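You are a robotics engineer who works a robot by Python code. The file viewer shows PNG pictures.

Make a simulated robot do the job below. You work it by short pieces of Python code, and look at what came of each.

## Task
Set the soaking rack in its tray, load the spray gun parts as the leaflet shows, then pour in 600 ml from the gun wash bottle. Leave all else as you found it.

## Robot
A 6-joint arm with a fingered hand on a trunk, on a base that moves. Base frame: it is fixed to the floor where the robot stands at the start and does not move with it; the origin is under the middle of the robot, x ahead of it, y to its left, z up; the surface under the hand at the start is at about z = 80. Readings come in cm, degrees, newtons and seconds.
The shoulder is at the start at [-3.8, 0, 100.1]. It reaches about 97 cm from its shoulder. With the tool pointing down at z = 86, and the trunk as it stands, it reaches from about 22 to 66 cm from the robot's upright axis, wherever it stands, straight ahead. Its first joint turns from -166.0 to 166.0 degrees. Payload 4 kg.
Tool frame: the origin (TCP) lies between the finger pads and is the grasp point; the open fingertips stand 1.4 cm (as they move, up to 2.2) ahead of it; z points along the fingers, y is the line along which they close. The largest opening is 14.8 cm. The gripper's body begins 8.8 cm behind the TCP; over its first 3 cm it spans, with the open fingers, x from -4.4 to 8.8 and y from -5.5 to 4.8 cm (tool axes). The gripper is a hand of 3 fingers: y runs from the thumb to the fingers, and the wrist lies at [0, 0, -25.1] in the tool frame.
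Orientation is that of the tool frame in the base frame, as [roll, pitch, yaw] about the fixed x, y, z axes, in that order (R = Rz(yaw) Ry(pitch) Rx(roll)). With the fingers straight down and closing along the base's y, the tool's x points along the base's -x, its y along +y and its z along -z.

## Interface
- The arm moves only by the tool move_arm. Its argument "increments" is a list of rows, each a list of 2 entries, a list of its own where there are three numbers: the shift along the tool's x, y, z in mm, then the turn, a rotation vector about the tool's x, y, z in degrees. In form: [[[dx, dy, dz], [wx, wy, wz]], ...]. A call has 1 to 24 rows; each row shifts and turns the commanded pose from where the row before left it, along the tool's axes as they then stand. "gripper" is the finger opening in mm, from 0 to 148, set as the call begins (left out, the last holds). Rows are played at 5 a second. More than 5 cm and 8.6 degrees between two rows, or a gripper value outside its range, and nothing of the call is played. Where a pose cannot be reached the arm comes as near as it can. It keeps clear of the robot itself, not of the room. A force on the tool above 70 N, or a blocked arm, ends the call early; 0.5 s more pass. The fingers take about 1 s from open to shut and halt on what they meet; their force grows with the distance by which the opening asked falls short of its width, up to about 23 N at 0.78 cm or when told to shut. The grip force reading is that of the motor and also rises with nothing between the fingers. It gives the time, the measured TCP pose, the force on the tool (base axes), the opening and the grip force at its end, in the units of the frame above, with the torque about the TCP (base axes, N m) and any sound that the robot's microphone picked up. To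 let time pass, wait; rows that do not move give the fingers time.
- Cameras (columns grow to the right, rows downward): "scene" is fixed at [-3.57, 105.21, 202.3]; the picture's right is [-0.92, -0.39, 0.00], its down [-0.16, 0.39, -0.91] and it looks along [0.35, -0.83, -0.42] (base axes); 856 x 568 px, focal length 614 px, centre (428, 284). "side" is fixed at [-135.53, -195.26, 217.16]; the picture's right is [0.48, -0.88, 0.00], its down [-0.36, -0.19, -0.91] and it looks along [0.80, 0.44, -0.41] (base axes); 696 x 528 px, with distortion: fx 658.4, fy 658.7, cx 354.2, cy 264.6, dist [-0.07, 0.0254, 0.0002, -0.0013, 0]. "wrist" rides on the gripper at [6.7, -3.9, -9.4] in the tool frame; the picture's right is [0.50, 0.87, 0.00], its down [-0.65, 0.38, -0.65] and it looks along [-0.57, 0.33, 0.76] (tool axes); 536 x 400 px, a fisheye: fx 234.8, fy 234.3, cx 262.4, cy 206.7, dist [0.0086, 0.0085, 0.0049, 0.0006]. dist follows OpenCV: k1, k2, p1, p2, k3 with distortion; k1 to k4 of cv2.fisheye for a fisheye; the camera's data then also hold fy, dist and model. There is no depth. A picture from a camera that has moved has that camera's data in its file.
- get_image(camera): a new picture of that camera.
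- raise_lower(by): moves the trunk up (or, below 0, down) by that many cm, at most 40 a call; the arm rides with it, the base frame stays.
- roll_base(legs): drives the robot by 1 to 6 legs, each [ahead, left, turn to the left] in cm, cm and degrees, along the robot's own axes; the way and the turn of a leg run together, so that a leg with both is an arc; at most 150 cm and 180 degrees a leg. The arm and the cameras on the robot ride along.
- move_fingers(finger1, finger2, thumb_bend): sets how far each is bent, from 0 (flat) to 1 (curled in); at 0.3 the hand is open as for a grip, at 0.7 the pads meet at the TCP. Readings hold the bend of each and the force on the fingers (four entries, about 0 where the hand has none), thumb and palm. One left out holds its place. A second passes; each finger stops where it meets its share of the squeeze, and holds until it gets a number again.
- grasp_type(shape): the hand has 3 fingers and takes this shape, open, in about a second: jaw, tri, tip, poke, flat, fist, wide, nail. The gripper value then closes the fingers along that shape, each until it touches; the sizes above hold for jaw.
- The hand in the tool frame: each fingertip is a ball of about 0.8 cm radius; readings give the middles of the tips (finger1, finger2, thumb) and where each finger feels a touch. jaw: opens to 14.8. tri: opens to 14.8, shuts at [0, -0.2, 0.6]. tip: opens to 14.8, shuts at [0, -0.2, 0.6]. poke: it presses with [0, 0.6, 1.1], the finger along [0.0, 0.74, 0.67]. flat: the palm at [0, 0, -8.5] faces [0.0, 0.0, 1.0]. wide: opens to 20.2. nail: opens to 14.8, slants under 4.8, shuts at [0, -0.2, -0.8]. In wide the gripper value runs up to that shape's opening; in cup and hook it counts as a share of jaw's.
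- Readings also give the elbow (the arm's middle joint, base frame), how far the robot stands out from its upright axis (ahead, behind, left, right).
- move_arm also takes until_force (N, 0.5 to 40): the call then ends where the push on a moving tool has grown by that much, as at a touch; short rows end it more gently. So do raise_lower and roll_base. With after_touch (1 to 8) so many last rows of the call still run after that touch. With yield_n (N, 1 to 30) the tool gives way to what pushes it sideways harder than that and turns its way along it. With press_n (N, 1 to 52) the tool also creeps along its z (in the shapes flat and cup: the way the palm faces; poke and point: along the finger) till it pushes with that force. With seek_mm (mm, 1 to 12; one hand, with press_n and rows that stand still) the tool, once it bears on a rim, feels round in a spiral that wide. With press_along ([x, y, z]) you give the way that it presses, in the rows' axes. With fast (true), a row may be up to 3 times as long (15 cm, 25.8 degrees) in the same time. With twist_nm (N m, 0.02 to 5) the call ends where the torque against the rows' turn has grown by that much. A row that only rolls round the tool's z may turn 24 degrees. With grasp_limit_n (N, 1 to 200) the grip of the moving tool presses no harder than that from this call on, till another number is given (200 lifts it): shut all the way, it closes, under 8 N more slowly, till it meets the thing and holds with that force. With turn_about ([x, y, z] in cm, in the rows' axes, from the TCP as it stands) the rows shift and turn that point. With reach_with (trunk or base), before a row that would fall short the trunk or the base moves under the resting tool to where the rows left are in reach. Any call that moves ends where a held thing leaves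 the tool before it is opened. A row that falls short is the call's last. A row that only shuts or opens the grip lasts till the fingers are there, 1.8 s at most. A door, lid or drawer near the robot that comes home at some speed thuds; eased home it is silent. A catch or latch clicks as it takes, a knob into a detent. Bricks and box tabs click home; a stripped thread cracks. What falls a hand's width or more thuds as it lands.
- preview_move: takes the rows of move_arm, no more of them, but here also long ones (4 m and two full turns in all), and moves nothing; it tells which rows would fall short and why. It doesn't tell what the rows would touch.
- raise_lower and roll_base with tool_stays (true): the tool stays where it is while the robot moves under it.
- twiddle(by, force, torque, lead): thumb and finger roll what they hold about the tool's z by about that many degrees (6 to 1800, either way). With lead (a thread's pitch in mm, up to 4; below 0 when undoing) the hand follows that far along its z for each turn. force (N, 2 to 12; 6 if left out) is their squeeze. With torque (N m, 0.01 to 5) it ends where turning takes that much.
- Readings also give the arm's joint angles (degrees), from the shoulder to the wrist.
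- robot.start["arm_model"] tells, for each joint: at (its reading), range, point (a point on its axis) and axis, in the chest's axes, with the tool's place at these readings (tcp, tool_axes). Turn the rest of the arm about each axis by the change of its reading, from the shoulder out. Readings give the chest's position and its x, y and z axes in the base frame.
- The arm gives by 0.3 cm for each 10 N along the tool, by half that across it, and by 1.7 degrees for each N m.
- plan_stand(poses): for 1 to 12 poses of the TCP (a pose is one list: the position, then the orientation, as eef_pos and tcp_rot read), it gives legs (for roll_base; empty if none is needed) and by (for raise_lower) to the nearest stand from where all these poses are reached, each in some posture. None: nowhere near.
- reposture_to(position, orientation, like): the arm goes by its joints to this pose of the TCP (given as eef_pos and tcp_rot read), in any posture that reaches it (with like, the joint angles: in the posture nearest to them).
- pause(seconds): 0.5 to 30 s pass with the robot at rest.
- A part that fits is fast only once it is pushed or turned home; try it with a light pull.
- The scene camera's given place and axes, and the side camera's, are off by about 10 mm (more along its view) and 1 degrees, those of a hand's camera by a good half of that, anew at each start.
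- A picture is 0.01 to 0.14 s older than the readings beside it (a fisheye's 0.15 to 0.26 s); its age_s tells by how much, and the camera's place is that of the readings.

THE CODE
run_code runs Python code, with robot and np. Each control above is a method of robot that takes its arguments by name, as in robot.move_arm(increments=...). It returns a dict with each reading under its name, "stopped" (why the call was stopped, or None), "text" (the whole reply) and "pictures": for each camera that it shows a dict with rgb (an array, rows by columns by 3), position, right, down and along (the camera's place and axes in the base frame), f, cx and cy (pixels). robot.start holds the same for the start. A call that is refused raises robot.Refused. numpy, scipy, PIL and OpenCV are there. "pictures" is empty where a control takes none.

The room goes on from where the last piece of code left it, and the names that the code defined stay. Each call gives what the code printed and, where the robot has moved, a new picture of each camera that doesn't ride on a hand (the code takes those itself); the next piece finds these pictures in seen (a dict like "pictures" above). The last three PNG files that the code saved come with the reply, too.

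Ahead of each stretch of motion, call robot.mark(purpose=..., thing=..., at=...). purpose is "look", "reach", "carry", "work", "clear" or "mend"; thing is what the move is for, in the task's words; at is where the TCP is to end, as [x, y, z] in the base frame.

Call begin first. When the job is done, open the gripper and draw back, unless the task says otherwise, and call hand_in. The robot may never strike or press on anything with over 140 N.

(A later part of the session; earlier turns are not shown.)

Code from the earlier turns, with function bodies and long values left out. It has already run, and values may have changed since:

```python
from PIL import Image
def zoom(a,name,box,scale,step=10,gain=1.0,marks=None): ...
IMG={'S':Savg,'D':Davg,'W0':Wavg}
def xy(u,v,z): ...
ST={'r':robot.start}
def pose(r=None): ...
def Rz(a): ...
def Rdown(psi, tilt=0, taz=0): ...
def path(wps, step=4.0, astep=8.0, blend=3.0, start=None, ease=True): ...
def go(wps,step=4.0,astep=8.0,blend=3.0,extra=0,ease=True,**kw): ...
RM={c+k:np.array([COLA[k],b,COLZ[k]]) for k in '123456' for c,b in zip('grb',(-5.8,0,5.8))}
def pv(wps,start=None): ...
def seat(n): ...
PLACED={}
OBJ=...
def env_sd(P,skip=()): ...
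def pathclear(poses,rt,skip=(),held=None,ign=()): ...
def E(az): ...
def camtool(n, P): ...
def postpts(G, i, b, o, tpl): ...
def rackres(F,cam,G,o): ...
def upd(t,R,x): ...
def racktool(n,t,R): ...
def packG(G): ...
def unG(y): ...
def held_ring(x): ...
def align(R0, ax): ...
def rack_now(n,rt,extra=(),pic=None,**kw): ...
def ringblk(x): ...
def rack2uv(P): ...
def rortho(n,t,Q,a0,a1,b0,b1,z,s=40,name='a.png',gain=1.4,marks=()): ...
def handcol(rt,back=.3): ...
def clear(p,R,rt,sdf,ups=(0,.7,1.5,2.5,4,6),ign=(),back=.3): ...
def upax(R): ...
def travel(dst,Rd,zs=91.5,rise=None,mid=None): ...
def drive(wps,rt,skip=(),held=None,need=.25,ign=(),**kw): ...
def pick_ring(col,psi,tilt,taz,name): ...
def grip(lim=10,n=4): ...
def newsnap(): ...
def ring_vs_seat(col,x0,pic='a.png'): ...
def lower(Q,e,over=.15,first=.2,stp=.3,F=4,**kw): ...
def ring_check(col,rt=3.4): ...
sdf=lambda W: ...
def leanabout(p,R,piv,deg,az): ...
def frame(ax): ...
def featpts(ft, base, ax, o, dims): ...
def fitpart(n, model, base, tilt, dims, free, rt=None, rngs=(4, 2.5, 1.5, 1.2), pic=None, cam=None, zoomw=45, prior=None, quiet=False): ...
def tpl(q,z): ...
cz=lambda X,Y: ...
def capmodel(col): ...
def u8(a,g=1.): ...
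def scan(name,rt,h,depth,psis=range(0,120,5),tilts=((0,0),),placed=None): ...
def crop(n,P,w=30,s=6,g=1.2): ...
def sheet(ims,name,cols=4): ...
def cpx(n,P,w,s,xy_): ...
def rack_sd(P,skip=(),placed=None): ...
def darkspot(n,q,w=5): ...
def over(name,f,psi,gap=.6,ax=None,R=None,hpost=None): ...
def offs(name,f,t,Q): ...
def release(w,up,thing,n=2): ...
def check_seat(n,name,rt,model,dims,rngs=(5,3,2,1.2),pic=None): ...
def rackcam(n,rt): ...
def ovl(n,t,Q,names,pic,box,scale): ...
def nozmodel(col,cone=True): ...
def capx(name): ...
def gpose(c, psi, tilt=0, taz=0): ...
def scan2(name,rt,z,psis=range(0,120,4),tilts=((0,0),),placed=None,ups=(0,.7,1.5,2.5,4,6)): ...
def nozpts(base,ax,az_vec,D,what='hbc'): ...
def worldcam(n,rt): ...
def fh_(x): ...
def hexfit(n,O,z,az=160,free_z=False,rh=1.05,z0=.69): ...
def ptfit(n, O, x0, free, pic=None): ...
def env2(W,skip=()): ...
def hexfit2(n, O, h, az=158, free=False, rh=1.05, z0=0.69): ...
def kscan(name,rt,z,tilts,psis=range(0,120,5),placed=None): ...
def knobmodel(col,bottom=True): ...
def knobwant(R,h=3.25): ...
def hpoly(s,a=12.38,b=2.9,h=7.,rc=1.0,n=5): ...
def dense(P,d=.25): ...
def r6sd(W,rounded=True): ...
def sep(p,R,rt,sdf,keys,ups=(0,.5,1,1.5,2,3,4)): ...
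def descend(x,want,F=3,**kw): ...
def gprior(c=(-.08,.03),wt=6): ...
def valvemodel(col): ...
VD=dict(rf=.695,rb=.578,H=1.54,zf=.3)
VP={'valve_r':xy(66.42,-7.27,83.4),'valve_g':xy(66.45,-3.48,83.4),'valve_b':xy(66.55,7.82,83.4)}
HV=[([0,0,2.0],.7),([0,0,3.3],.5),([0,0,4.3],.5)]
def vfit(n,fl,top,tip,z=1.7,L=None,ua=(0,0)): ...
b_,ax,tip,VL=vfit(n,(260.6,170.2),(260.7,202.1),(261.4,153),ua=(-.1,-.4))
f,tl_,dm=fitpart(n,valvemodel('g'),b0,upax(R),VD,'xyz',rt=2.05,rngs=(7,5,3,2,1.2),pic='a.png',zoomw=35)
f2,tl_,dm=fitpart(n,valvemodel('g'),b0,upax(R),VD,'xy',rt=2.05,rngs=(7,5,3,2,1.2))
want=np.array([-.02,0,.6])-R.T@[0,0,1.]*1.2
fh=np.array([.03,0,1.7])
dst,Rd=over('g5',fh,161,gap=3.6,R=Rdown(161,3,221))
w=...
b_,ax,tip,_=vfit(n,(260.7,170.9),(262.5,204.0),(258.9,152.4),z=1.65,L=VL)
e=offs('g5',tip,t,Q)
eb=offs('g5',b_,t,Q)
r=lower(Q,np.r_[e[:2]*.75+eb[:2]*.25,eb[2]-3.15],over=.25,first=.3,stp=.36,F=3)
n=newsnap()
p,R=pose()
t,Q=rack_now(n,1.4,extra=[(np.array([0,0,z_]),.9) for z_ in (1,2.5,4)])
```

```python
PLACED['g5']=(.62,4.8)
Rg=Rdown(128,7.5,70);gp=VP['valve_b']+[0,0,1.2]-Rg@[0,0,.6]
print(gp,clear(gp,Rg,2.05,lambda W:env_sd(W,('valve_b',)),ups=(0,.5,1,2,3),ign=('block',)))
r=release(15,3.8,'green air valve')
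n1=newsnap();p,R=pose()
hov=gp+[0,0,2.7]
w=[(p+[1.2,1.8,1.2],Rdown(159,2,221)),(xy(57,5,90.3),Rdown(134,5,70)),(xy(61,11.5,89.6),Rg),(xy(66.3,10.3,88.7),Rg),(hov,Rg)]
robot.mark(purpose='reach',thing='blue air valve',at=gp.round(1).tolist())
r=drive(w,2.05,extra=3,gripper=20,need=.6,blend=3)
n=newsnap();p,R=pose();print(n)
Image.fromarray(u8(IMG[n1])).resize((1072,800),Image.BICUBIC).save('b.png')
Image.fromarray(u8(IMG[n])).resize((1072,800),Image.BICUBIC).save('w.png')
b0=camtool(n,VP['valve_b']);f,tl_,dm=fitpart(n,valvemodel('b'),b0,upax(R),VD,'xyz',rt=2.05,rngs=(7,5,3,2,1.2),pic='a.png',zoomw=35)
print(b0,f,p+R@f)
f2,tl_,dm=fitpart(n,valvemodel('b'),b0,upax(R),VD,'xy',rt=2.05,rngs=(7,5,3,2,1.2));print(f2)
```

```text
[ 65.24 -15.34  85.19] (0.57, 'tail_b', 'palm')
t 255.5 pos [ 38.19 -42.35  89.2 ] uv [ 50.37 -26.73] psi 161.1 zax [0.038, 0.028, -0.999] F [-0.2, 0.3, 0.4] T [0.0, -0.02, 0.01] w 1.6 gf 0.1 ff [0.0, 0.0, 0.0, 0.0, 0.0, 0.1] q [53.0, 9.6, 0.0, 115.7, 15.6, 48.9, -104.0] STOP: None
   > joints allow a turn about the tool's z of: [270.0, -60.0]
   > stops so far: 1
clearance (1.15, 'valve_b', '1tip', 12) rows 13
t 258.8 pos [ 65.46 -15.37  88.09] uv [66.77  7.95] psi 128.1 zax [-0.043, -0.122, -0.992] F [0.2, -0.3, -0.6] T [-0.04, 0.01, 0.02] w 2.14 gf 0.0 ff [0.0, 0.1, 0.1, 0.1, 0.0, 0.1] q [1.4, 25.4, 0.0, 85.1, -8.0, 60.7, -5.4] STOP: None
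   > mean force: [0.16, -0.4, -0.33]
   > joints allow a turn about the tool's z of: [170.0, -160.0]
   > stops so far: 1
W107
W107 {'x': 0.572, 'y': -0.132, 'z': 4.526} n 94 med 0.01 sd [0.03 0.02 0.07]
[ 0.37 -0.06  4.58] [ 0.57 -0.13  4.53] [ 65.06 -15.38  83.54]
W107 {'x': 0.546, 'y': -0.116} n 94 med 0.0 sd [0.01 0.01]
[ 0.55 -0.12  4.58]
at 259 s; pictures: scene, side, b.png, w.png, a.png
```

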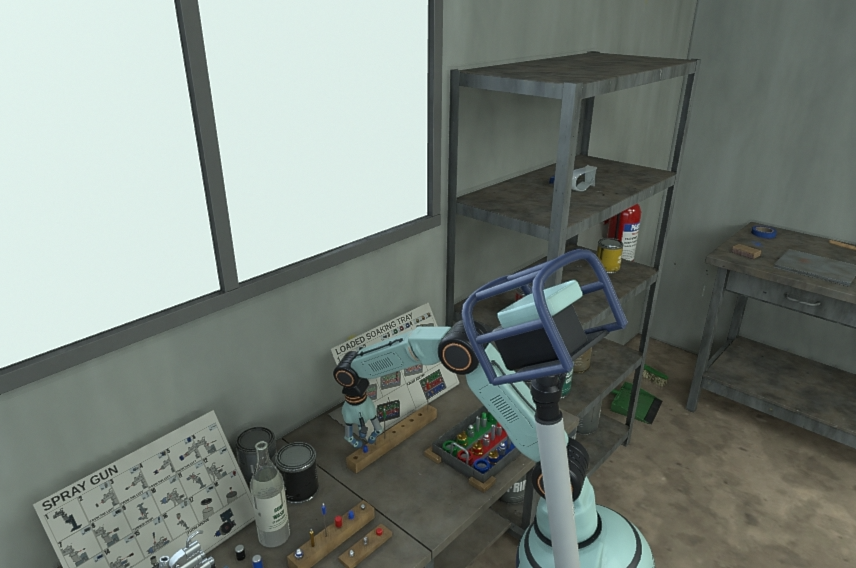

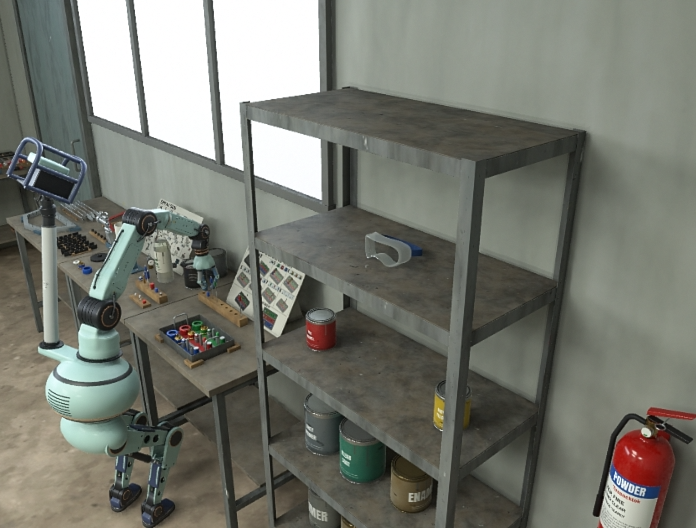

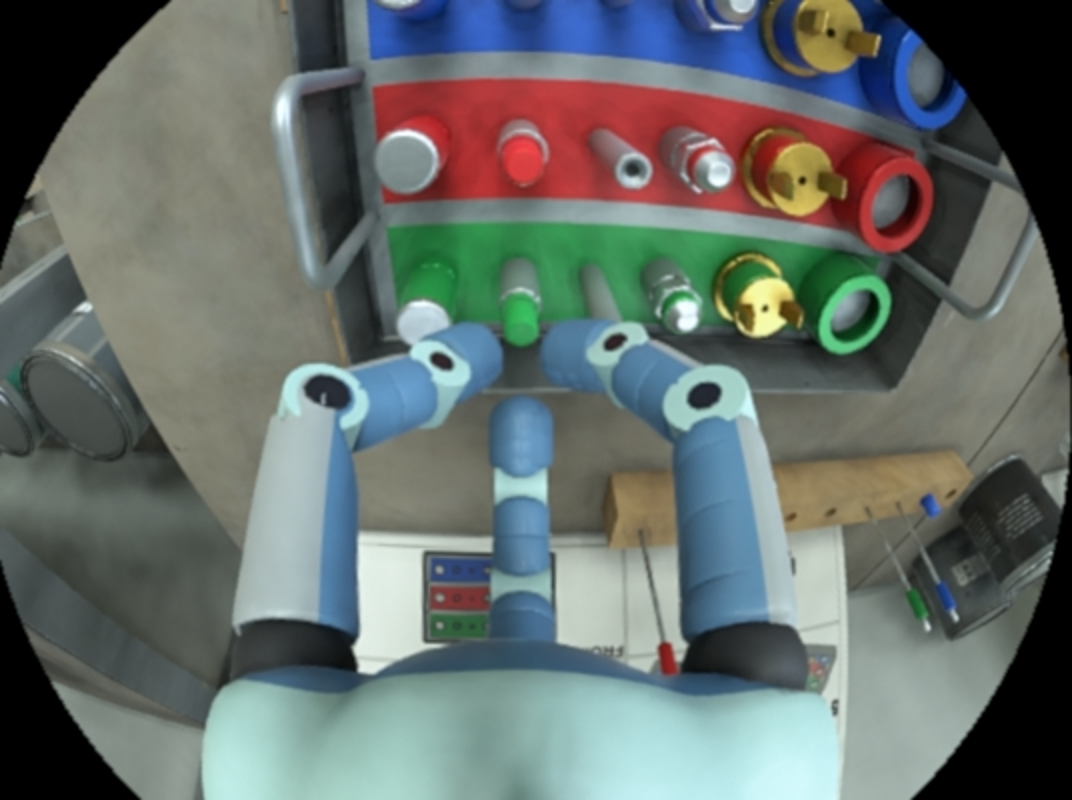

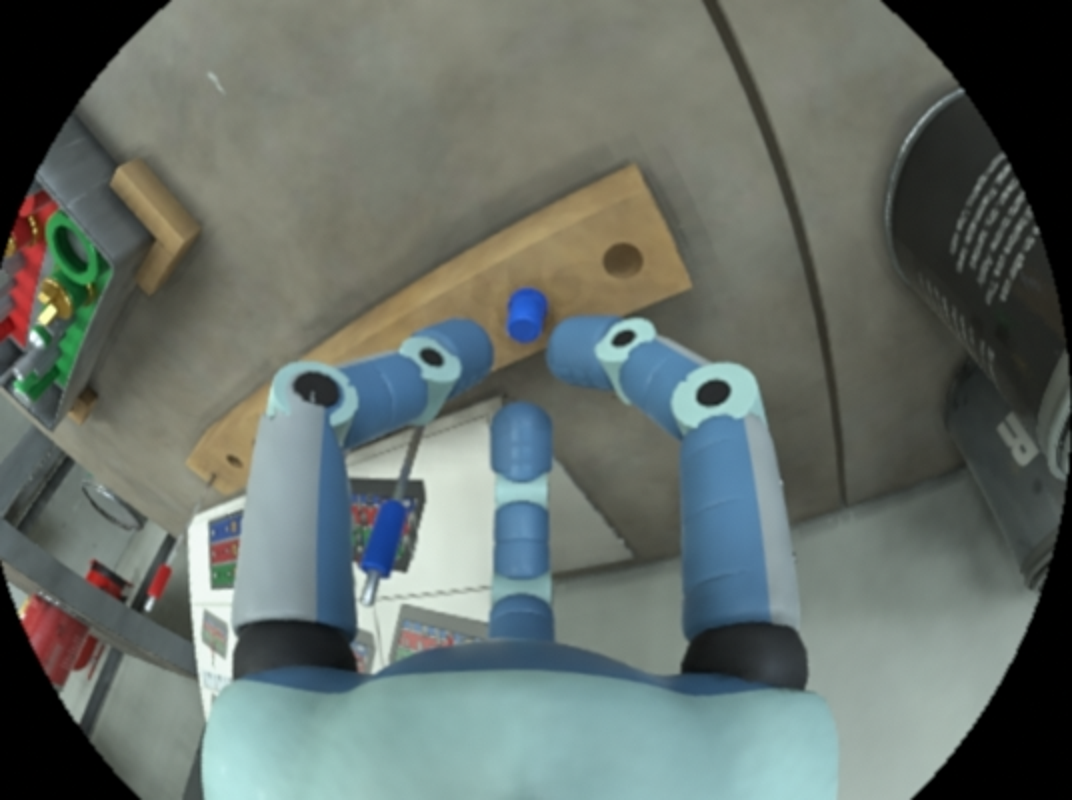

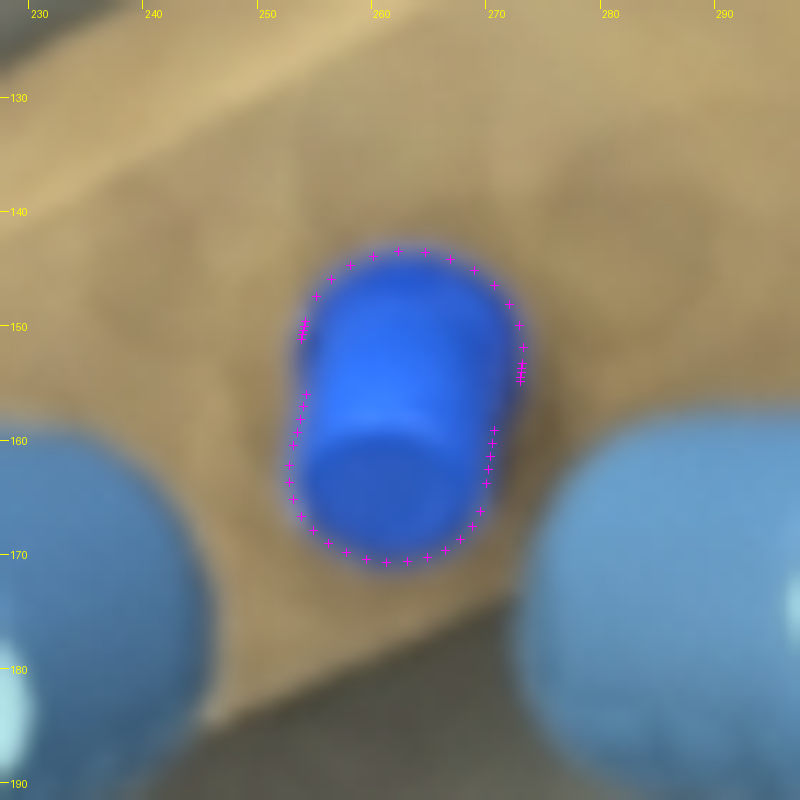

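```python
want=np.array([-.02,0,.6])-R.T@[0,0,1.]*1.22
r=descend((f+f2)/2,want,F=2.5);print(r['finger forces'])
assert pose()[0][2]<85.45 and r['finger forces'][5]<1
r=grip(8.5)
n=newsnap();p,R=pose()
zoom(IMG[n],'c.png',(225,145,300,215),8,step=5)
assert min(r['finger forces'][0],r['finger forces'][1],r['finger forces'][4])>2.5 and max(x[2] for x in r['touch'])<.8
fh=np.array([.05,0,1.7]);del OBJ['valve_b']
dst,Rd=over('b5',fh,161,gap=3.6,R=Rdown(161,3.5,103))
robot.mark(purpose='carry',thing='blue air valve',at=(dst-[0,0,3.5]).round(1).tolist())
w=[(p+[0,0,3.9],R),(p+2.5*E(85)+[0,0,5.6],R),(xy(59,10.5,92.3),Rdown(130,7,72)),(xy(51,-3,93.8),Rdown(140,6,82)),(xy(41,-16,93.2),Rdown(153,4,95)),(dst*[1,1,0]+[.4,1.2,91.5],Rz(-1)@Rd),(dst,Rd)]
r=drive(w,1.4,skip=('b5',),held=HV,extra=3,blend=2.5,ign=('block',),need=.25)
n=newsnap();p,R=pose()
zoom(IMG[n],'a.png',(225,125,300,210),10,step=5)
t,Q=rack_now(n,1.4,extra=[(np.array([0,0,z_]),.9) for z_ in (1,2.5,4)],pic='b.png')
print(offs('b5',fh,t,Q),upax(R))
```

```text
t 260.4 pos [ 64.88 -15.35  85.29] uv [66.22  7.77] psi 128.0 zax [-0.042, -0.127, -0.991] F [0.2, -0.7, -0.2] T [-0.03, 0.01, 0.01] w 2.14 gf 0.0 ff [0.0, 0.0, 0.1, 0.0, 0.0, 0.0] q [1.3, 26.7, 0.0, 87.9, -8.4, 56.6, -4.6] STOP: None
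   > joints allow a turn about the tool's z of: [170.0, -160.0]
   > stops so far: 1
[0.0, 0.0, 0.1, 0.0, 0.0, 0.0]
t 262.2 pos [ 64.89 -15.34  85.31] uv [66.22  7.78] psi 128.0 zax [-0.043, -0.124, -0.991] F [0.3, -0.3, -0.3] T [-0.02, -0.06, 0.01] w 0.73 gf 8.4 ff [7.3, 7.9, 0.1, 0.0, 5.8, 0.1] q [1.3, 26.7, 0.0, 88.0, -8.3, 56.6, -4.7] STOP: None
   > mean force: [0.1, -0.07, 0.01]
   > touch: [[0.51, 0.35, 0.61], [-0.63, 0.39, 0.43], [-0.08, -0.39, 0.48]]
   > joints allow a turn about the tool's z of: [170.0, -160.0]
   > stops so far: 1
[[1.01, 0.53, 0.68], [-1.1, 0.57, 0.59], [0.03, -0.88, 0.51]]
clearance (0.8, 'b4', 'held', 14) rows 16
Traceback (most recent call last):
  File "code157", line 13, in <module>
    r=drive(w,1.4,skip=('b5',),held=HV,extra=3,blend=2.5,ign=('block',),need=.25)
  File "code56", line 16, in drive
    if 'every row' not in pvw: raise RuntimeError(pvw)
                               ^^^^^^^^^^^^^^^^^^^^^^^
RuntimeError: would fall short: row 12, 13, 14, 15 (row 12: the arm would meet the robot's body; short by 0.6 cm and 0.0 degrees; another posture of the arm reaches the last pose; with reach_with the robot looks for a place from which the rows are in reach)
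at 262 s; pictures: scene, side, c.png
```

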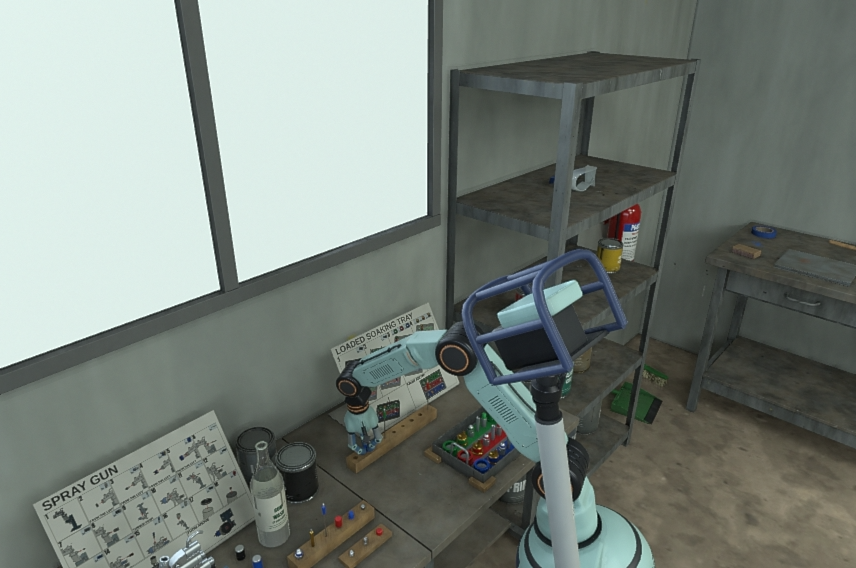

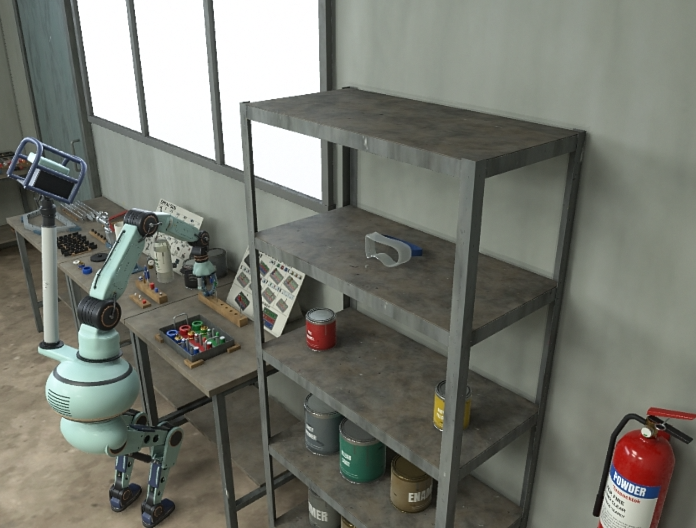

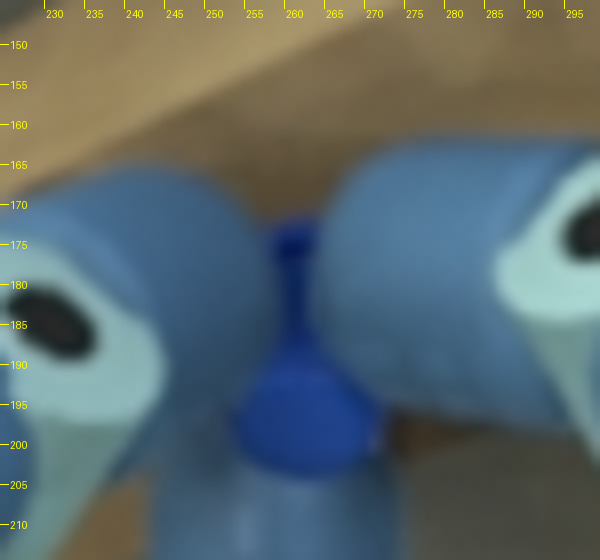

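```python
w=[(p+[0,0,3.9],R),(p+2.5*E(85)+[0,0,5.6],R),(xy(59,10.5,91.3),Rdown(130,7,72)),(xy(53.5,-7,91.6),Rdown(142,6,84)),(xy(45,-22.5,91.8),Rdown(155,4,97)),(dst*[1,1,0]+[1,0,91.4],Rz(-1)@Rd),(dst,Rd)]
print(pathclear(path(w,blend=2.5),1.4,('b5',),HV,('block',)),pv(path(w,blend=2.5)))
for nm in ('b4','r4','g4'):
    for z_ in (93,98.6,100):
        print(nm,z_,pv([(xy(56,-15,97),Rdown(160)),(seat(nm)*[1,1,0]+[0,0,z_],Rdown(160))]))
print(ST['r']['text'])
```

```text
(1.14, 'r4', 'held', 13) every row is in reach
b4 93 every row is in reach
b4 98.6 every row is in reach
b4 100 every row is in reach
r4 93 every row is in reach
r4 98.6 every row is in reach
r4 100 every row is in reach
g4 93 every row is in reach
g4 98.6 every row is in reach
g4 100 every row is in reach
clock: 262.2
eef_pos: [64.89, -15.34, 85.31]
tcp_rot: [-176.6, 6.7, 98.0]
force: [0.3, -0.3, -0.3]
mean force: [0.1, -0.07, 0.01]
ft_torque: [-0.02, -0.06, 0.01]
width: 0.73
grip_force: 8.4
shape: jaw
bend: [0.68, 0.67, 0.68]
finger forces: [7.3, 7.9, 0.1, 0.0, 5.8, 0.1]
fingertips: [[1.01, 0.53, 0.68], [-1.1, 0.57, 0.59], [0.03, -0.88, 0.51]]
touch: [[0.51, 0.35, 0.61], [-0.63, 0.39, 0.43], [-0.08, -0.39, 0.48]]
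joint angles: [1.3, 26.7, 0.0, 88.0, -8.3, 56.6, -4.7]
elbow: [36.09, -11.23, 127.48]
joints allow a turn about the tool's z of: [170.0, -160.0]
trunk travel left (down, up): [-15.0, 16.7]
robot x, y, heading: [13.49, -10.87, -0.0]
stands out: [57.2, 31.6, 35.9, 26.0]
chest position: [6.78, -10.63, 100.67]
chest axes: [[0.9806, -0.0034, -0.1961], [0.0034, 1.0, 0.0], [0.1961, -0.0006, 0.9806]]
stops so far: 1
at 262 s; pictures: scene, side
```

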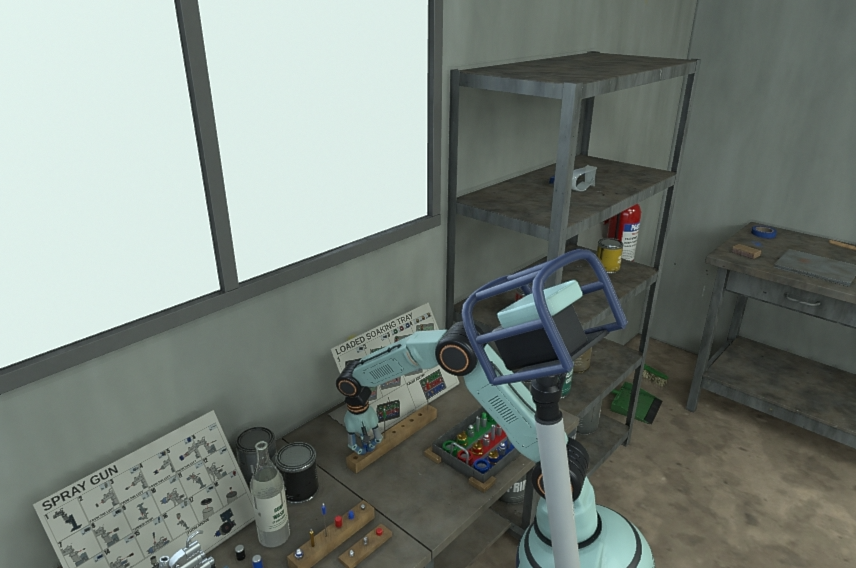

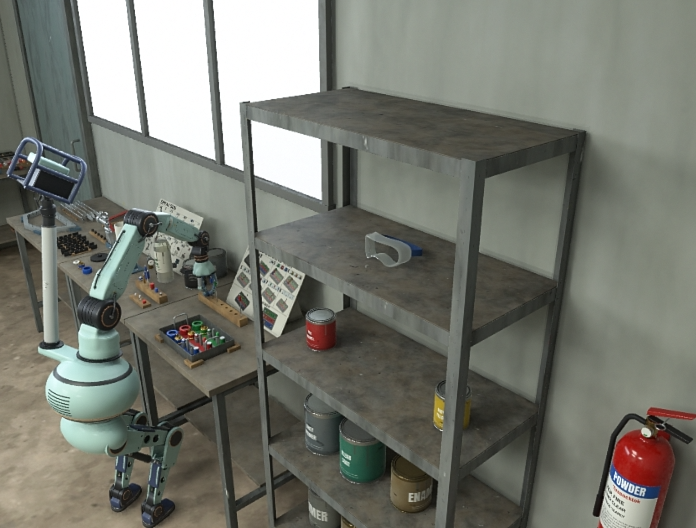

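```python
r=drive(w,1.4,skip=('b5',),held=HV,extra=3,blend=2.5,ign=('block',),need=.25)
n=newsnap();p,R=pose()
zoom(IMG[n],'a.png',(225,125,300,210),10,step=5)
t,Q=rack_now(n,1.4,extra=[(np.array([0,0,z_]),.9) for z_ in (1,2.5,4)],pic='b.png')
print(offs('b5',fh,t,Q),upax(R))
```

```text
clearance (1.14, 'r4', 'held', 13) rows 16
t 266.1 pos [ 27.8  -37.94  89.09] uv [ 39.1  -26.14] psi 160.9 zax [0.013, -0.058, -0.998] F [-0.6, -0.1, -0.8] T [-0.01, 0.0, -0.01] w 0.83 gf 8.6 ff [8.9, 9.7, 0.1, 0.1, 5.2, 0.1] q [60.4, -3.3, 0.0, 135.5, 13.8, 39.7, -111.1] STOP: None
   > mean force: [0.2, 0.33, -0.51]
   > touch: [[0.53, 0.52, 0.63], [-0.6, 0.56, 0.5], [-0.14, -0.29, 0.52]]
   > joints allow a turn about the tool's z of: [280.0, -60.0]
   > stops so far: 1
W109 rack fit: n 98 posts 31 med 0.1 sd [0.03 0.02 0.06 0.28 0.28 0.15]
rack at [ 34.92 -34.08  80.87] [ 44.47 -20.08] yaw 70.13 slope a -0.07 b 0.09
[ 0.35 -0.42  6.5 ] [-3.  -1.6]
at 266 s; pictures: scene, side, a.png, b.png
```

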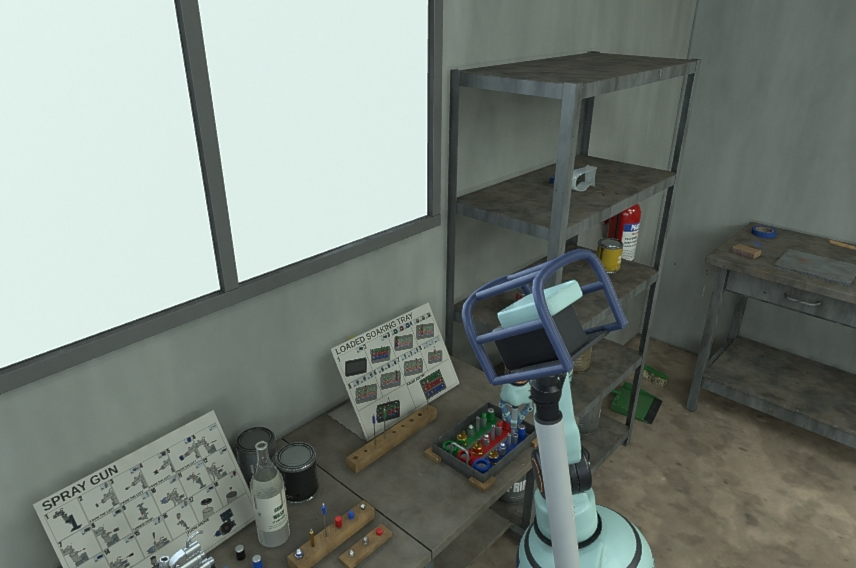

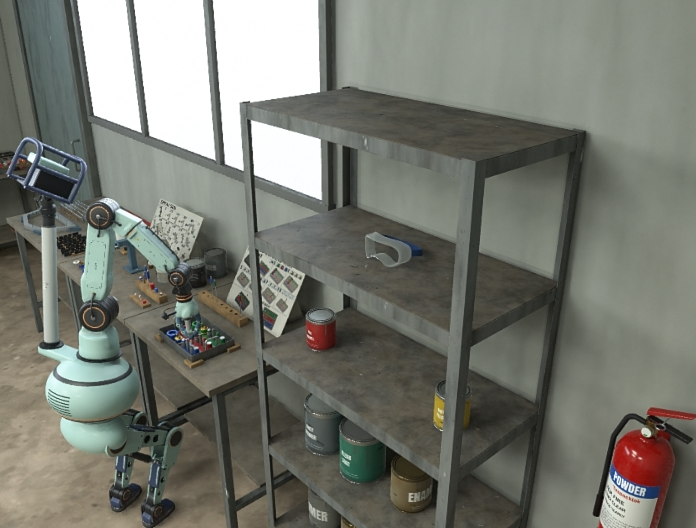

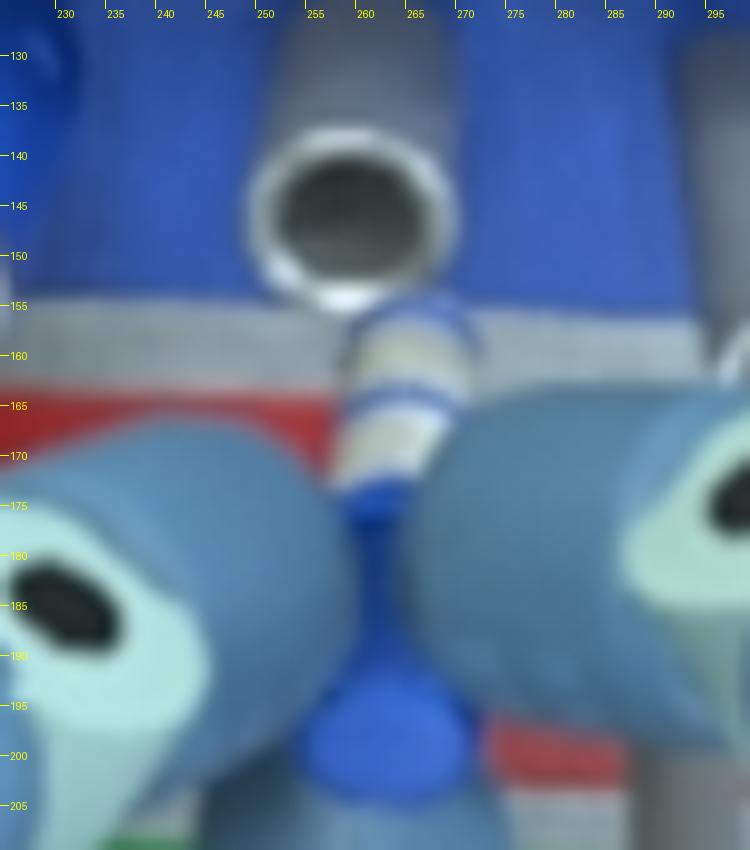

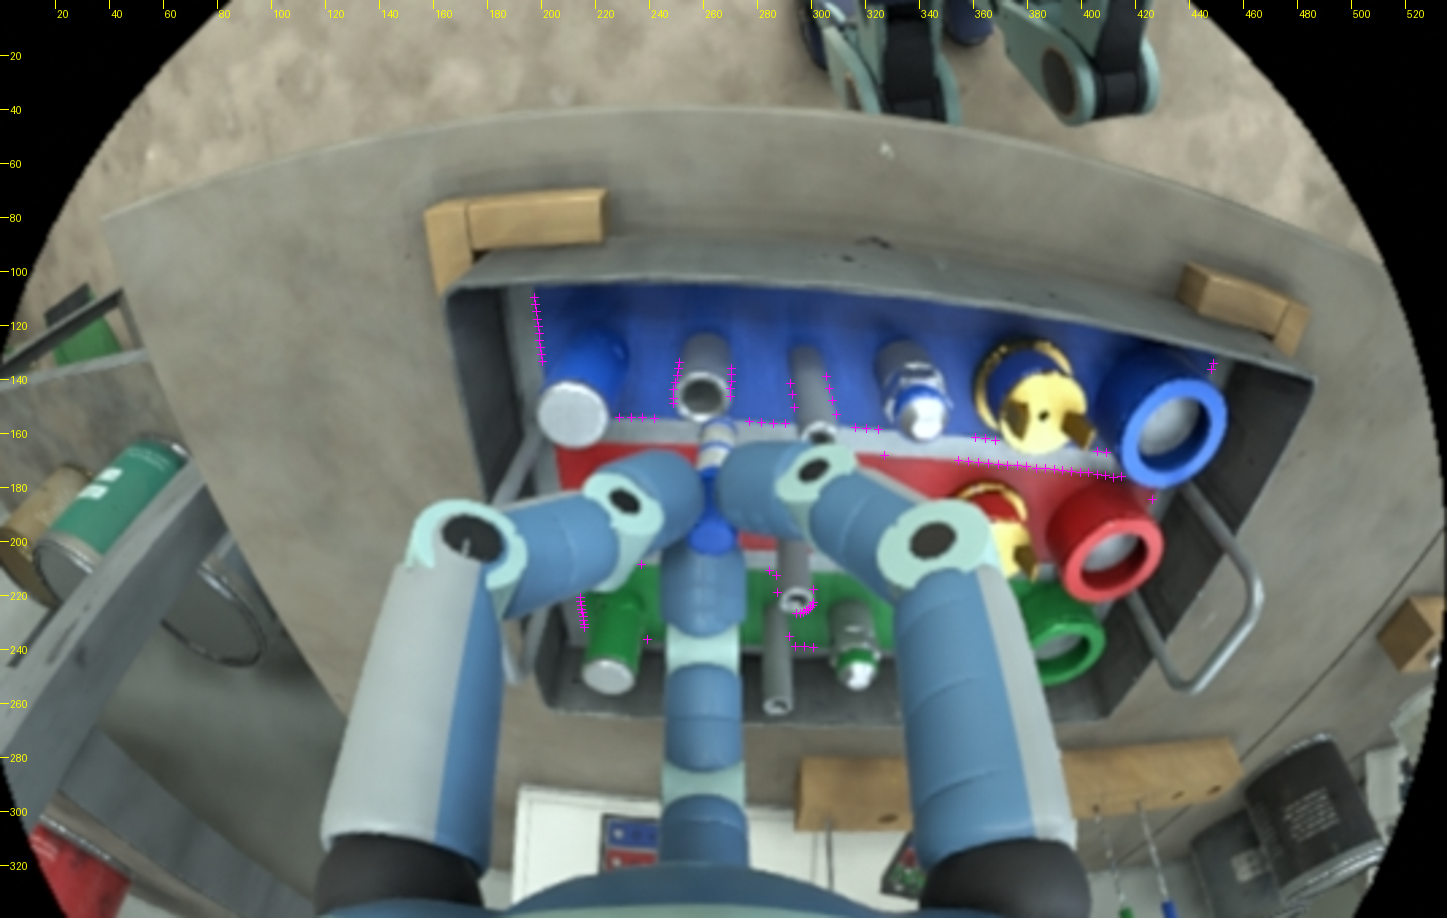

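```python
b_,ax,tip,_=vfit(n,(264.2,171.8),(263,205.2),(266.0,153.7),z=1.7,L=VL)
e=offs('b5',tip,t,Q);eb=offs('b5',b_,t,Q);print(eb,e,np.degrees(Q.T@ax)[:2])
R2=align(R,ax);sw=p+R@(t+Q@(RM['b5']*[1,1,0]));p2=sw+[0,0,3.06+.4]-R2@tip
r=go([(p2,R2)],extra=3)
n=newsnap();p,R=pose()
zoom(IMG[n],'c.png',(225,125,300,210),8,step=5)
t,Q=rack_now(n,1.4,extra=[(np.array([0,0,z_]),.9) for z_ in (1,2.5,4)])
e=offs('b5',tip,t,Q);eb=offs('b5',b_,t,Q);print(eb,e,np.degrees(Q.T@ax)[:2])
assert np.abs(e[:2]).max()<.25
r=lower(Q,np.r_[e[:2]*.75+eb[:2]*.25,eb[2]-3.15],over=.25,first=.2,stp=.36,F=3)
n=newsnap();p,R=pose()
zoom(IMG[n],'a.png',(225,125,300,210),8,step=5)
t,Q=rack_now(n,1.4,extra=[(np.array([0,0,z_]),.9) for z_ in (1,2.5,4)])
print(offs('b5',b_,t,Q))
```

```text
W109 {'x': 0.01, 'y': 0.21, 'a': -3.23, 'b': -0.94} [ 0.4  0.8 -0.1 -0.7 -0.3 -0.1]
[ 0.51 -0.56  6.5 ] [ 0.49 -0.54  3.71] [ 0.39 -0.43]
t 267.0 pos [ 27.   -38.45  88.64] uv [ 38.52 -26.9 ] psi 160.9 zax [0.022, -0.055, -0.998] F [-0.2, -1.2, -0.3] T [0.0, 0.01, 0.0] w 0.77 gf 8.3 ff [8.6, 9.5, 0.0, 0.0, 4.7, 0.0] q [62.3, -2.9, 0.0, 136.0, 15.2, 39.3, -114.2] STOP: None
   > mean force: [-0.24, 0.22, 0.48]
   > touch: [[0.55, 0.49, 0.65], [-0.65, 0.45, 0.5], [-0.08, -0.33, 0.41]]
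   > joints allow a turn about the tool's z of: [280.0, -50.0]
   > stops so far: 1
W110 rack fit: n 82 posts 29 med 0.09 sd [0.05 0.03 0.06 0.29 0.29 0.16]
rack at [ 34.93 -34.22  80.71] [ 44.52 -20.21] yaw 70.17 slope a 0.02 b 0.02
[-0.09  0.06  6.23] [-0.09  0.07  3.44] [ 0.15 -0.08]
t 270.0 pos [ 26.98 -38.39  85.62] uv [ 38.48 -26.85] psi 160.9 zax [0.022, -0.055, -0.998] F [0.8, 0.4, 1.6] T [0.01, 0.01, 0.03] w 0.71 gf 6.6 ff [7.7, 8.6, 0.0, 0.1, 3.0, 0.0] q [61.3, 1.1, 0.0, 138.1, 17.4, 33.2, -116.0] STOP: stopped in row 11: the force on the tool changed by as much as was asked; the commanded pose now lies on the row's line, as far along as the tool got
   > touch: [[0.52, 0.57, 0.61], [-0.59, 0.54, 0.48], [-0.03, -0.32, 0.53]]
   > joints allow a turn about the tool's z of: [290.0, -50.0]
   > stops so far: 1
   > stopped in row 11: the force on the tool changed by as much as was asked; the commanded pose now lies on the row's line, as far along as the tool got
went down 3.02 of 3.08
W111 rack fit: n 44 posts 6 med 0.08 sd [0.12 0.06 0.14 0.45 0.37 0.27]
rack at [ 34.93 -34.17  80.88] [ 44.51 -20.17] yaw 70.12 slope a 0.03 b 0.04
[-0.09  0.08  3.04]
at 270 s; pictures: scene, side, c.png, a.png
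```

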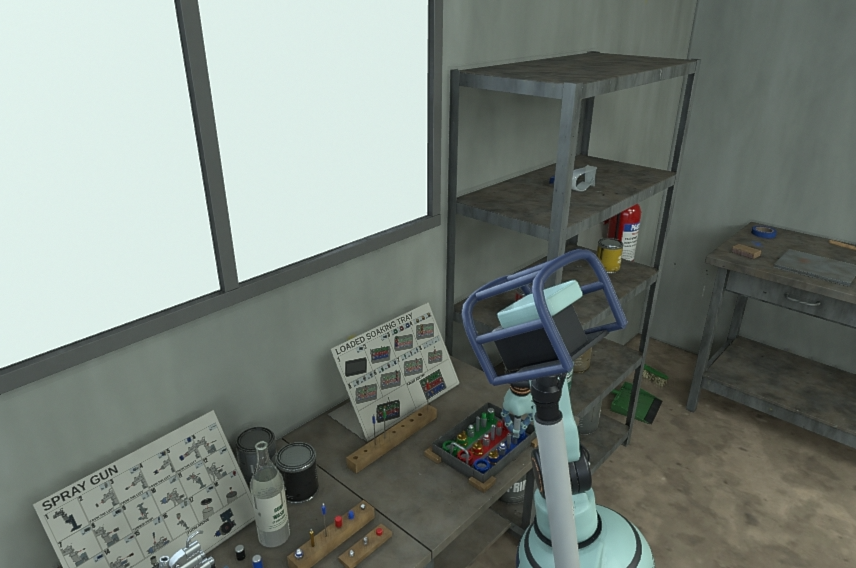

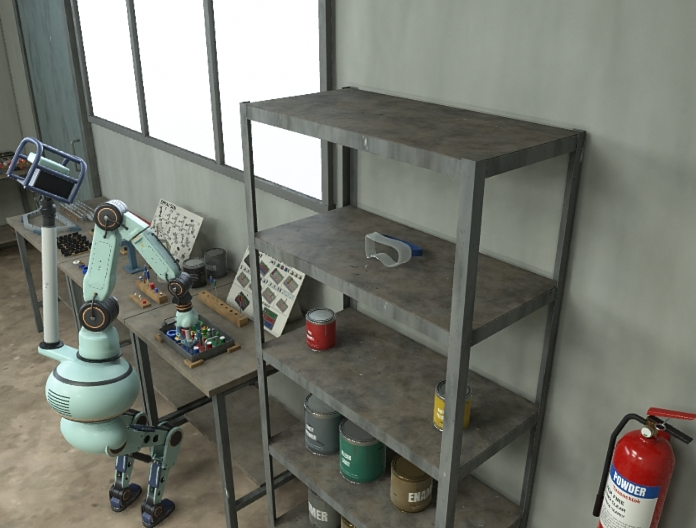

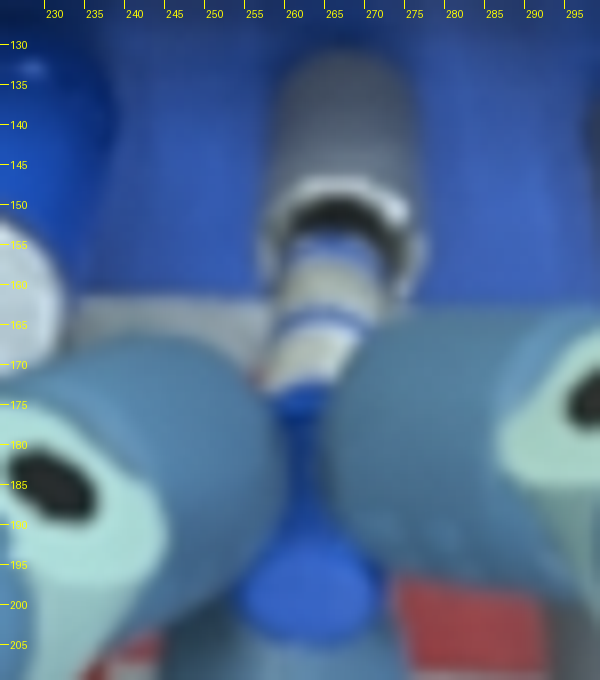

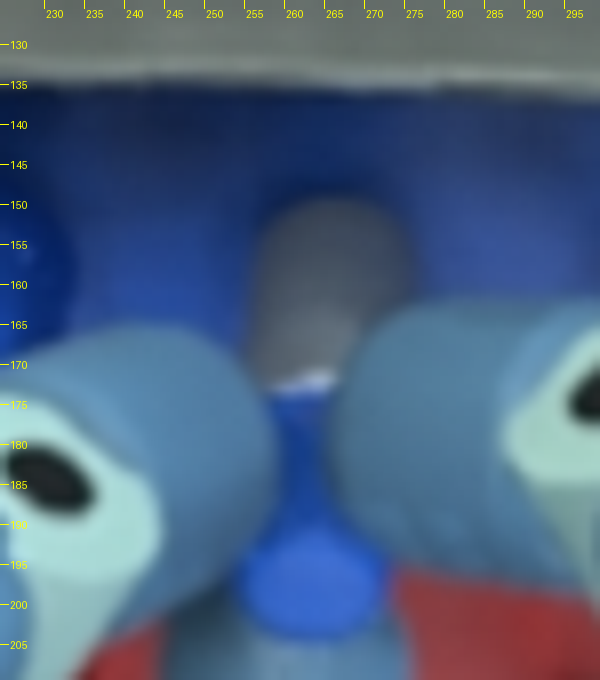

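```python
PLACED['b5']=(.62,4.8)
import inspect
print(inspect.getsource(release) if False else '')
r=release(15,3.8,'blue air valve')
print(pose())
print([k for k in IMG.keys()][-5:])
```

```text
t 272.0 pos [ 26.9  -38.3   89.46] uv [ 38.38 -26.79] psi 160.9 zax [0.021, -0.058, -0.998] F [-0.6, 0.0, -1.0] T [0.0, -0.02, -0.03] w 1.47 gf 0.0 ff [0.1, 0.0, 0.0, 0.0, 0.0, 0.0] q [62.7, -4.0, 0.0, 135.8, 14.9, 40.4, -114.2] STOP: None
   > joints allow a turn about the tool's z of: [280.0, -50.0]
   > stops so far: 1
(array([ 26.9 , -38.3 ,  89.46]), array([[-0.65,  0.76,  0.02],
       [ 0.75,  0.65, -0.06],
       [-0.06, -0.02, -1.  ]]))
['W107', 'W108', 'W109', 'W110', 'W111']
at 272 s; pictures: scene, side
```

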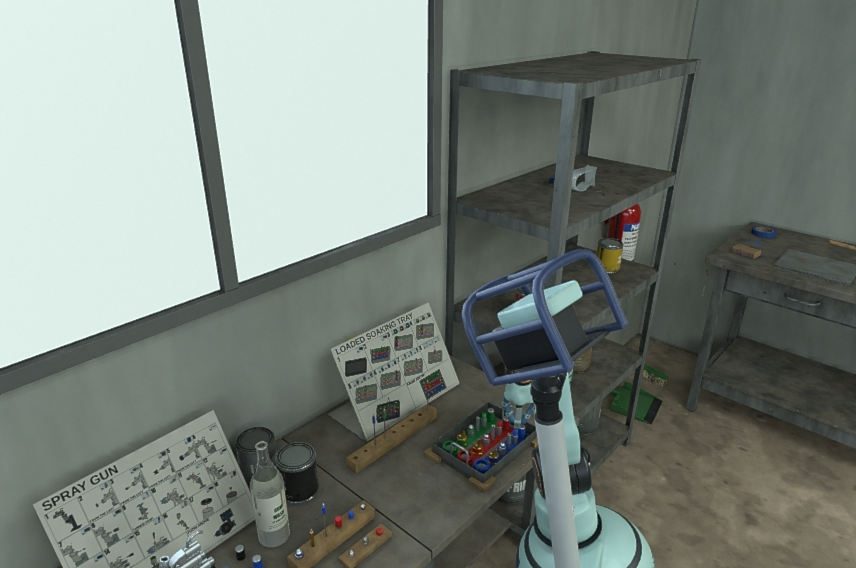

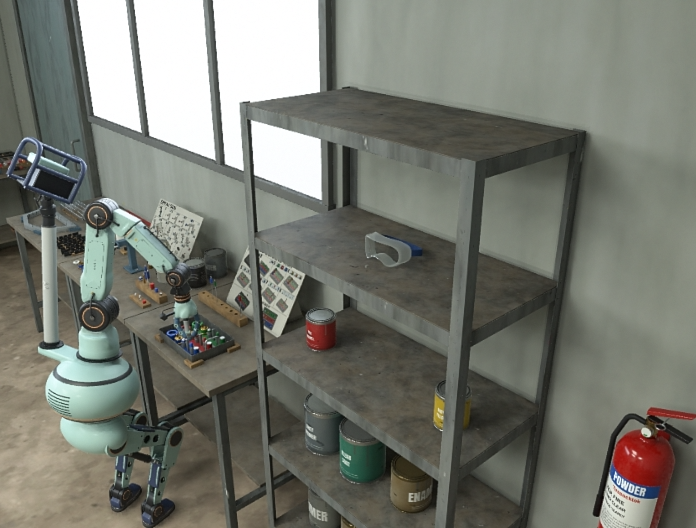

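```python
n=newsnap(); print(n)
print(OBJ)
print(PLACED)
print(RM)
from PIL import Image
Image.fromarray(u8(IMG[n])).resize((1072,800),Image.LANCZOS).save('w.png')
```

```text
W112
{'needle_r': (array([ 55.94, -40.  ]), 0.45, 93.1), 'needle_g': (array([ 62.4 , -22.33]), 0.45, 93.1), 'needle_b': (array([ 63.91, -18.97]), 0.45, 93.1), 'can1': (array([76.94,  2.33]), 6, 93), 'can2': (array([90.14,  0.61]), 6, 93), 'bottle': (array([73.5 , 17.73]), 4.3, 106), 'tail_r': (array([ 55.9 , -39.82]), 0.17, 94.2), 'tail_g': (array([ 62.34, -22.27]), 0.17, 94.1), 'tail_b': (array([ 63.99, -18.98]), 0.17, 94.1)}
{'b1': (2.2, 2.3), 'g1': (2.2, 2.3), 'r1': (2.2, 2.3), 'b2': (1.42, 2.39), 'r2': (1.42, 2.39), 'g2': (1.42, 2.39), 'r3': (1.05, 4.0), 'g3': (1.05, 4.0), 'b3': (1.05, 4.0), 'b6': (1.05, 3.85), 'r6': (1.05, 3.95), 'g6': (1.05, 3.95), 'r5': (0.62, 4.8), 'g5': (0.62, 4.8), 'b5': (0.62, 4.8)}
{'g1': array([ 9.53, -5.8 ,  0.95]), 'r1': array([9.53, 0.  , 0.95]), 'b1': array([9.53, 5.8 , 0.95]), 'g2': array([ 4.09, -5.8 ,  1.33]), 'r2': array([4.09, 0.  , 1.33]), 'b2': array([4.09, 5.8 , 1.33]), 'g3': array([-0.19, -5.8 ,  1.84]), 'r3': array([-0.19,  0.  ,  1.84]), 'b3': array([-0.19,  5.8 ,  1.84]), 'g4': array([-3.38, -5.8 ,  5.04]), 'r4': array([-3.38,  0.  ,  5.04]), 'b4': array([-3.38,  5.8 ,  5.04]), 'g5': array([-6.47, -5.8 ,  3.06]), 'r5': array([-6.47,  0.  ,  3.06]), 'b5': array([-6.47,  5.8 ,  3.06]), 'g6': array([-9.96, -5.8 ,  2.31]), 'r6': array([-9.96,  0.  ,  2.31]), 'b6': array([-9.96,  5.8 ,  2.31]), 'rc_gf': array([12.76, -8.8 ,  0.  ]), 'rc_bf': array([12.76,  8.8 ,  0.  ]), 'rc_bn': array([-12.76,   8.8 ,   0.  ]), 'rc_gn': array([-12.76,  -8.8 ,   0.  ])}
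at 272 s; pictures: w.png
```

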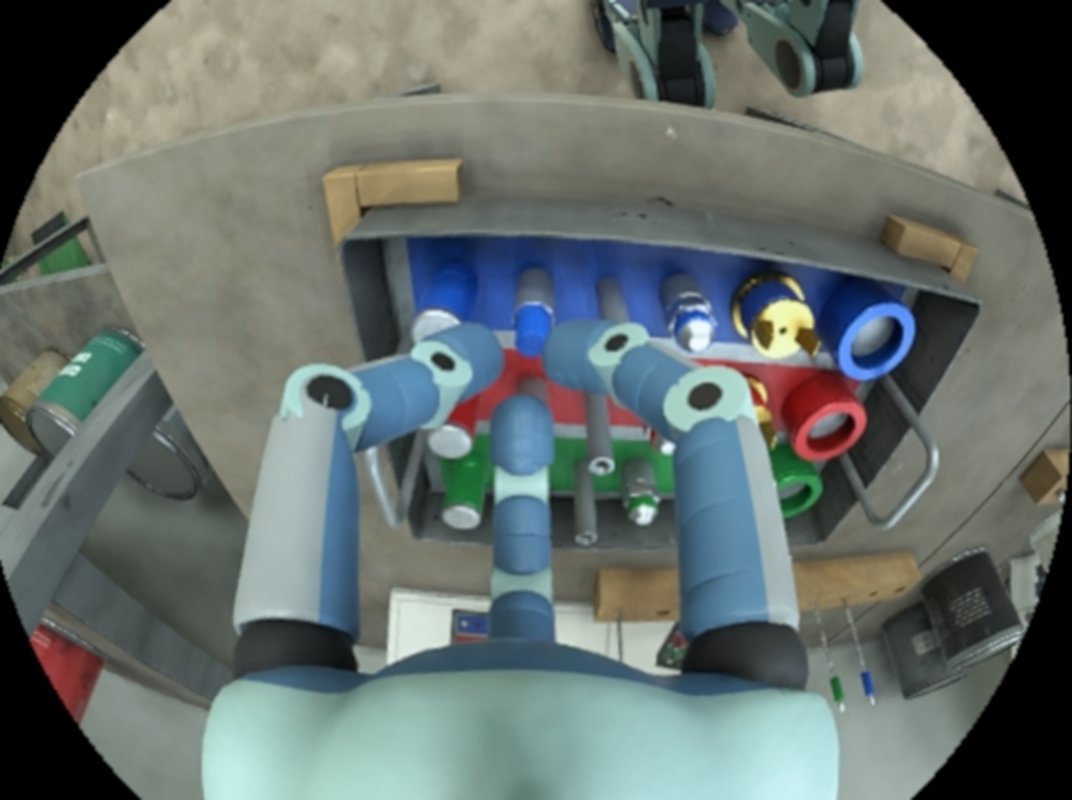

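```python
NB=np.array(xy(66.45,4.1,92.6))
print(NB, seat('b4'),seat('r4'),seat('g4'))
for psi in (120,130,140,160):
    print(psi, clear(NB,Rdown(psi),2.2,lambda P:env_sd(P,skip=('needle_b','tail_b'))))
wps=[(xy(40.5,-26.0,93.5),Rdown(158)),(xy(52,-17,96.5),Rdown(148)),(NB+np.array([0,0,3.8]),Rdown(130))]
print(pv(wps))
```

```text
[ 63.84 -18.87  92.6 ] [ 28.44 -35.32  80.72] [ 33.9  -37.29  80.72] [ 39.35 -39.25  80.72]
120 (1.51, 'needle_g', '20')
130 (1.68, 'needle_g', 't0')
140 (1.28, 'needle_g', 't0')
160 (0.3, 'needle_g', 't0')
every row is in reach
at 272 s; pictures: scene, side
```

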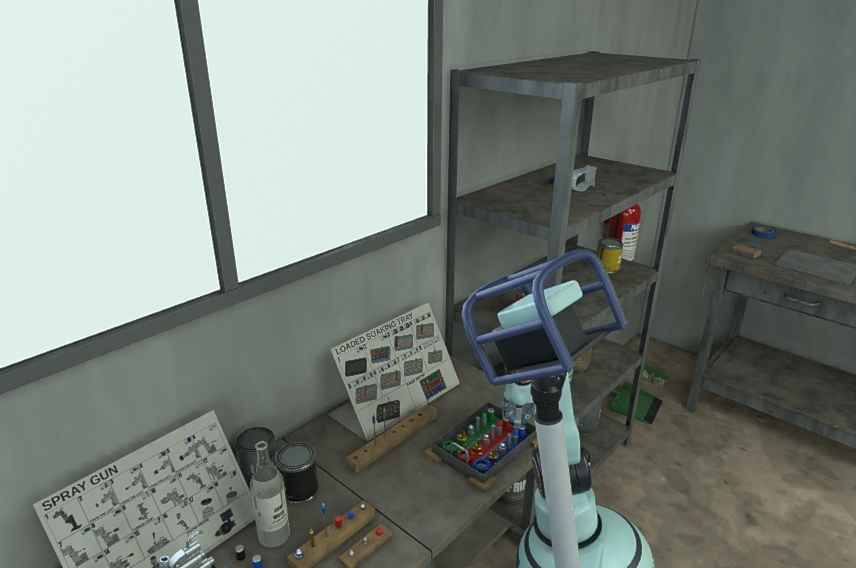

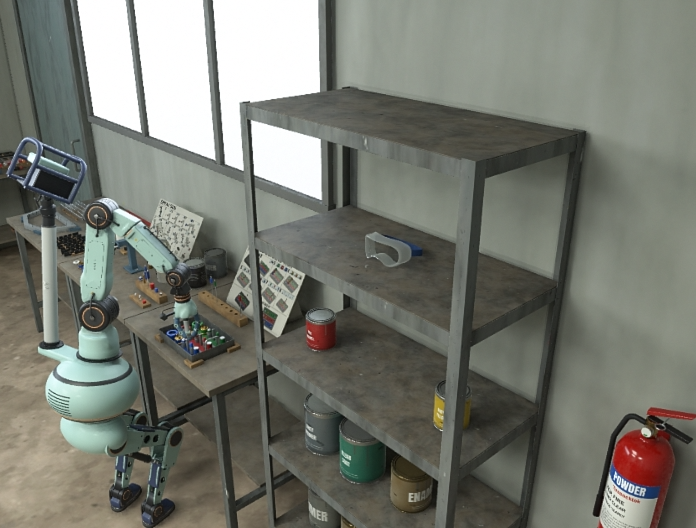

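```python
robot.mark(purpose='reach',thing='blue needle',at=[float(x) for x in NB])
wps=[(xy(40.5,-26.0,93.5),Rdown(158)),(xy(52,-17,97.0),Rdown(148)),(NB+np.array([0,0,3.9]),Rdown(130))]
r=drive(wps,2.25,gripper=24,extra=3)
n=newsnap(); print(n)
Image.fromarray(u8(IMG[n])).resize((1072,800),Image.LANCZOS).save('w.png')
```

```text
clearance (0.63, 'tail_g', '2tip', 11) rows 13
t 275.3 pos [ 63.91 -18.83  96.68] uv [66.5   4.16] psi 130.5 zax [0.002, -0.001, -1.0] F [0.2, 0.9, -0.2] T [0.0, 0.02, 0.0] w 2.39 gf 0.1 ff [0.1, 0.0, 0.0, 0.0, 0.1, 0.0] q [9.3, 17.3, 0.0, 83.4, 1.9, 68.1, -20.4] STOP: None
   > mean force: [-0.37, -0.03, -0.1]
   > joints allow a turn about the tool's z of: [190.0, -150.0]
   > stops so far: 1
W113
at 275 s; pictures: scene, side, w.png
```

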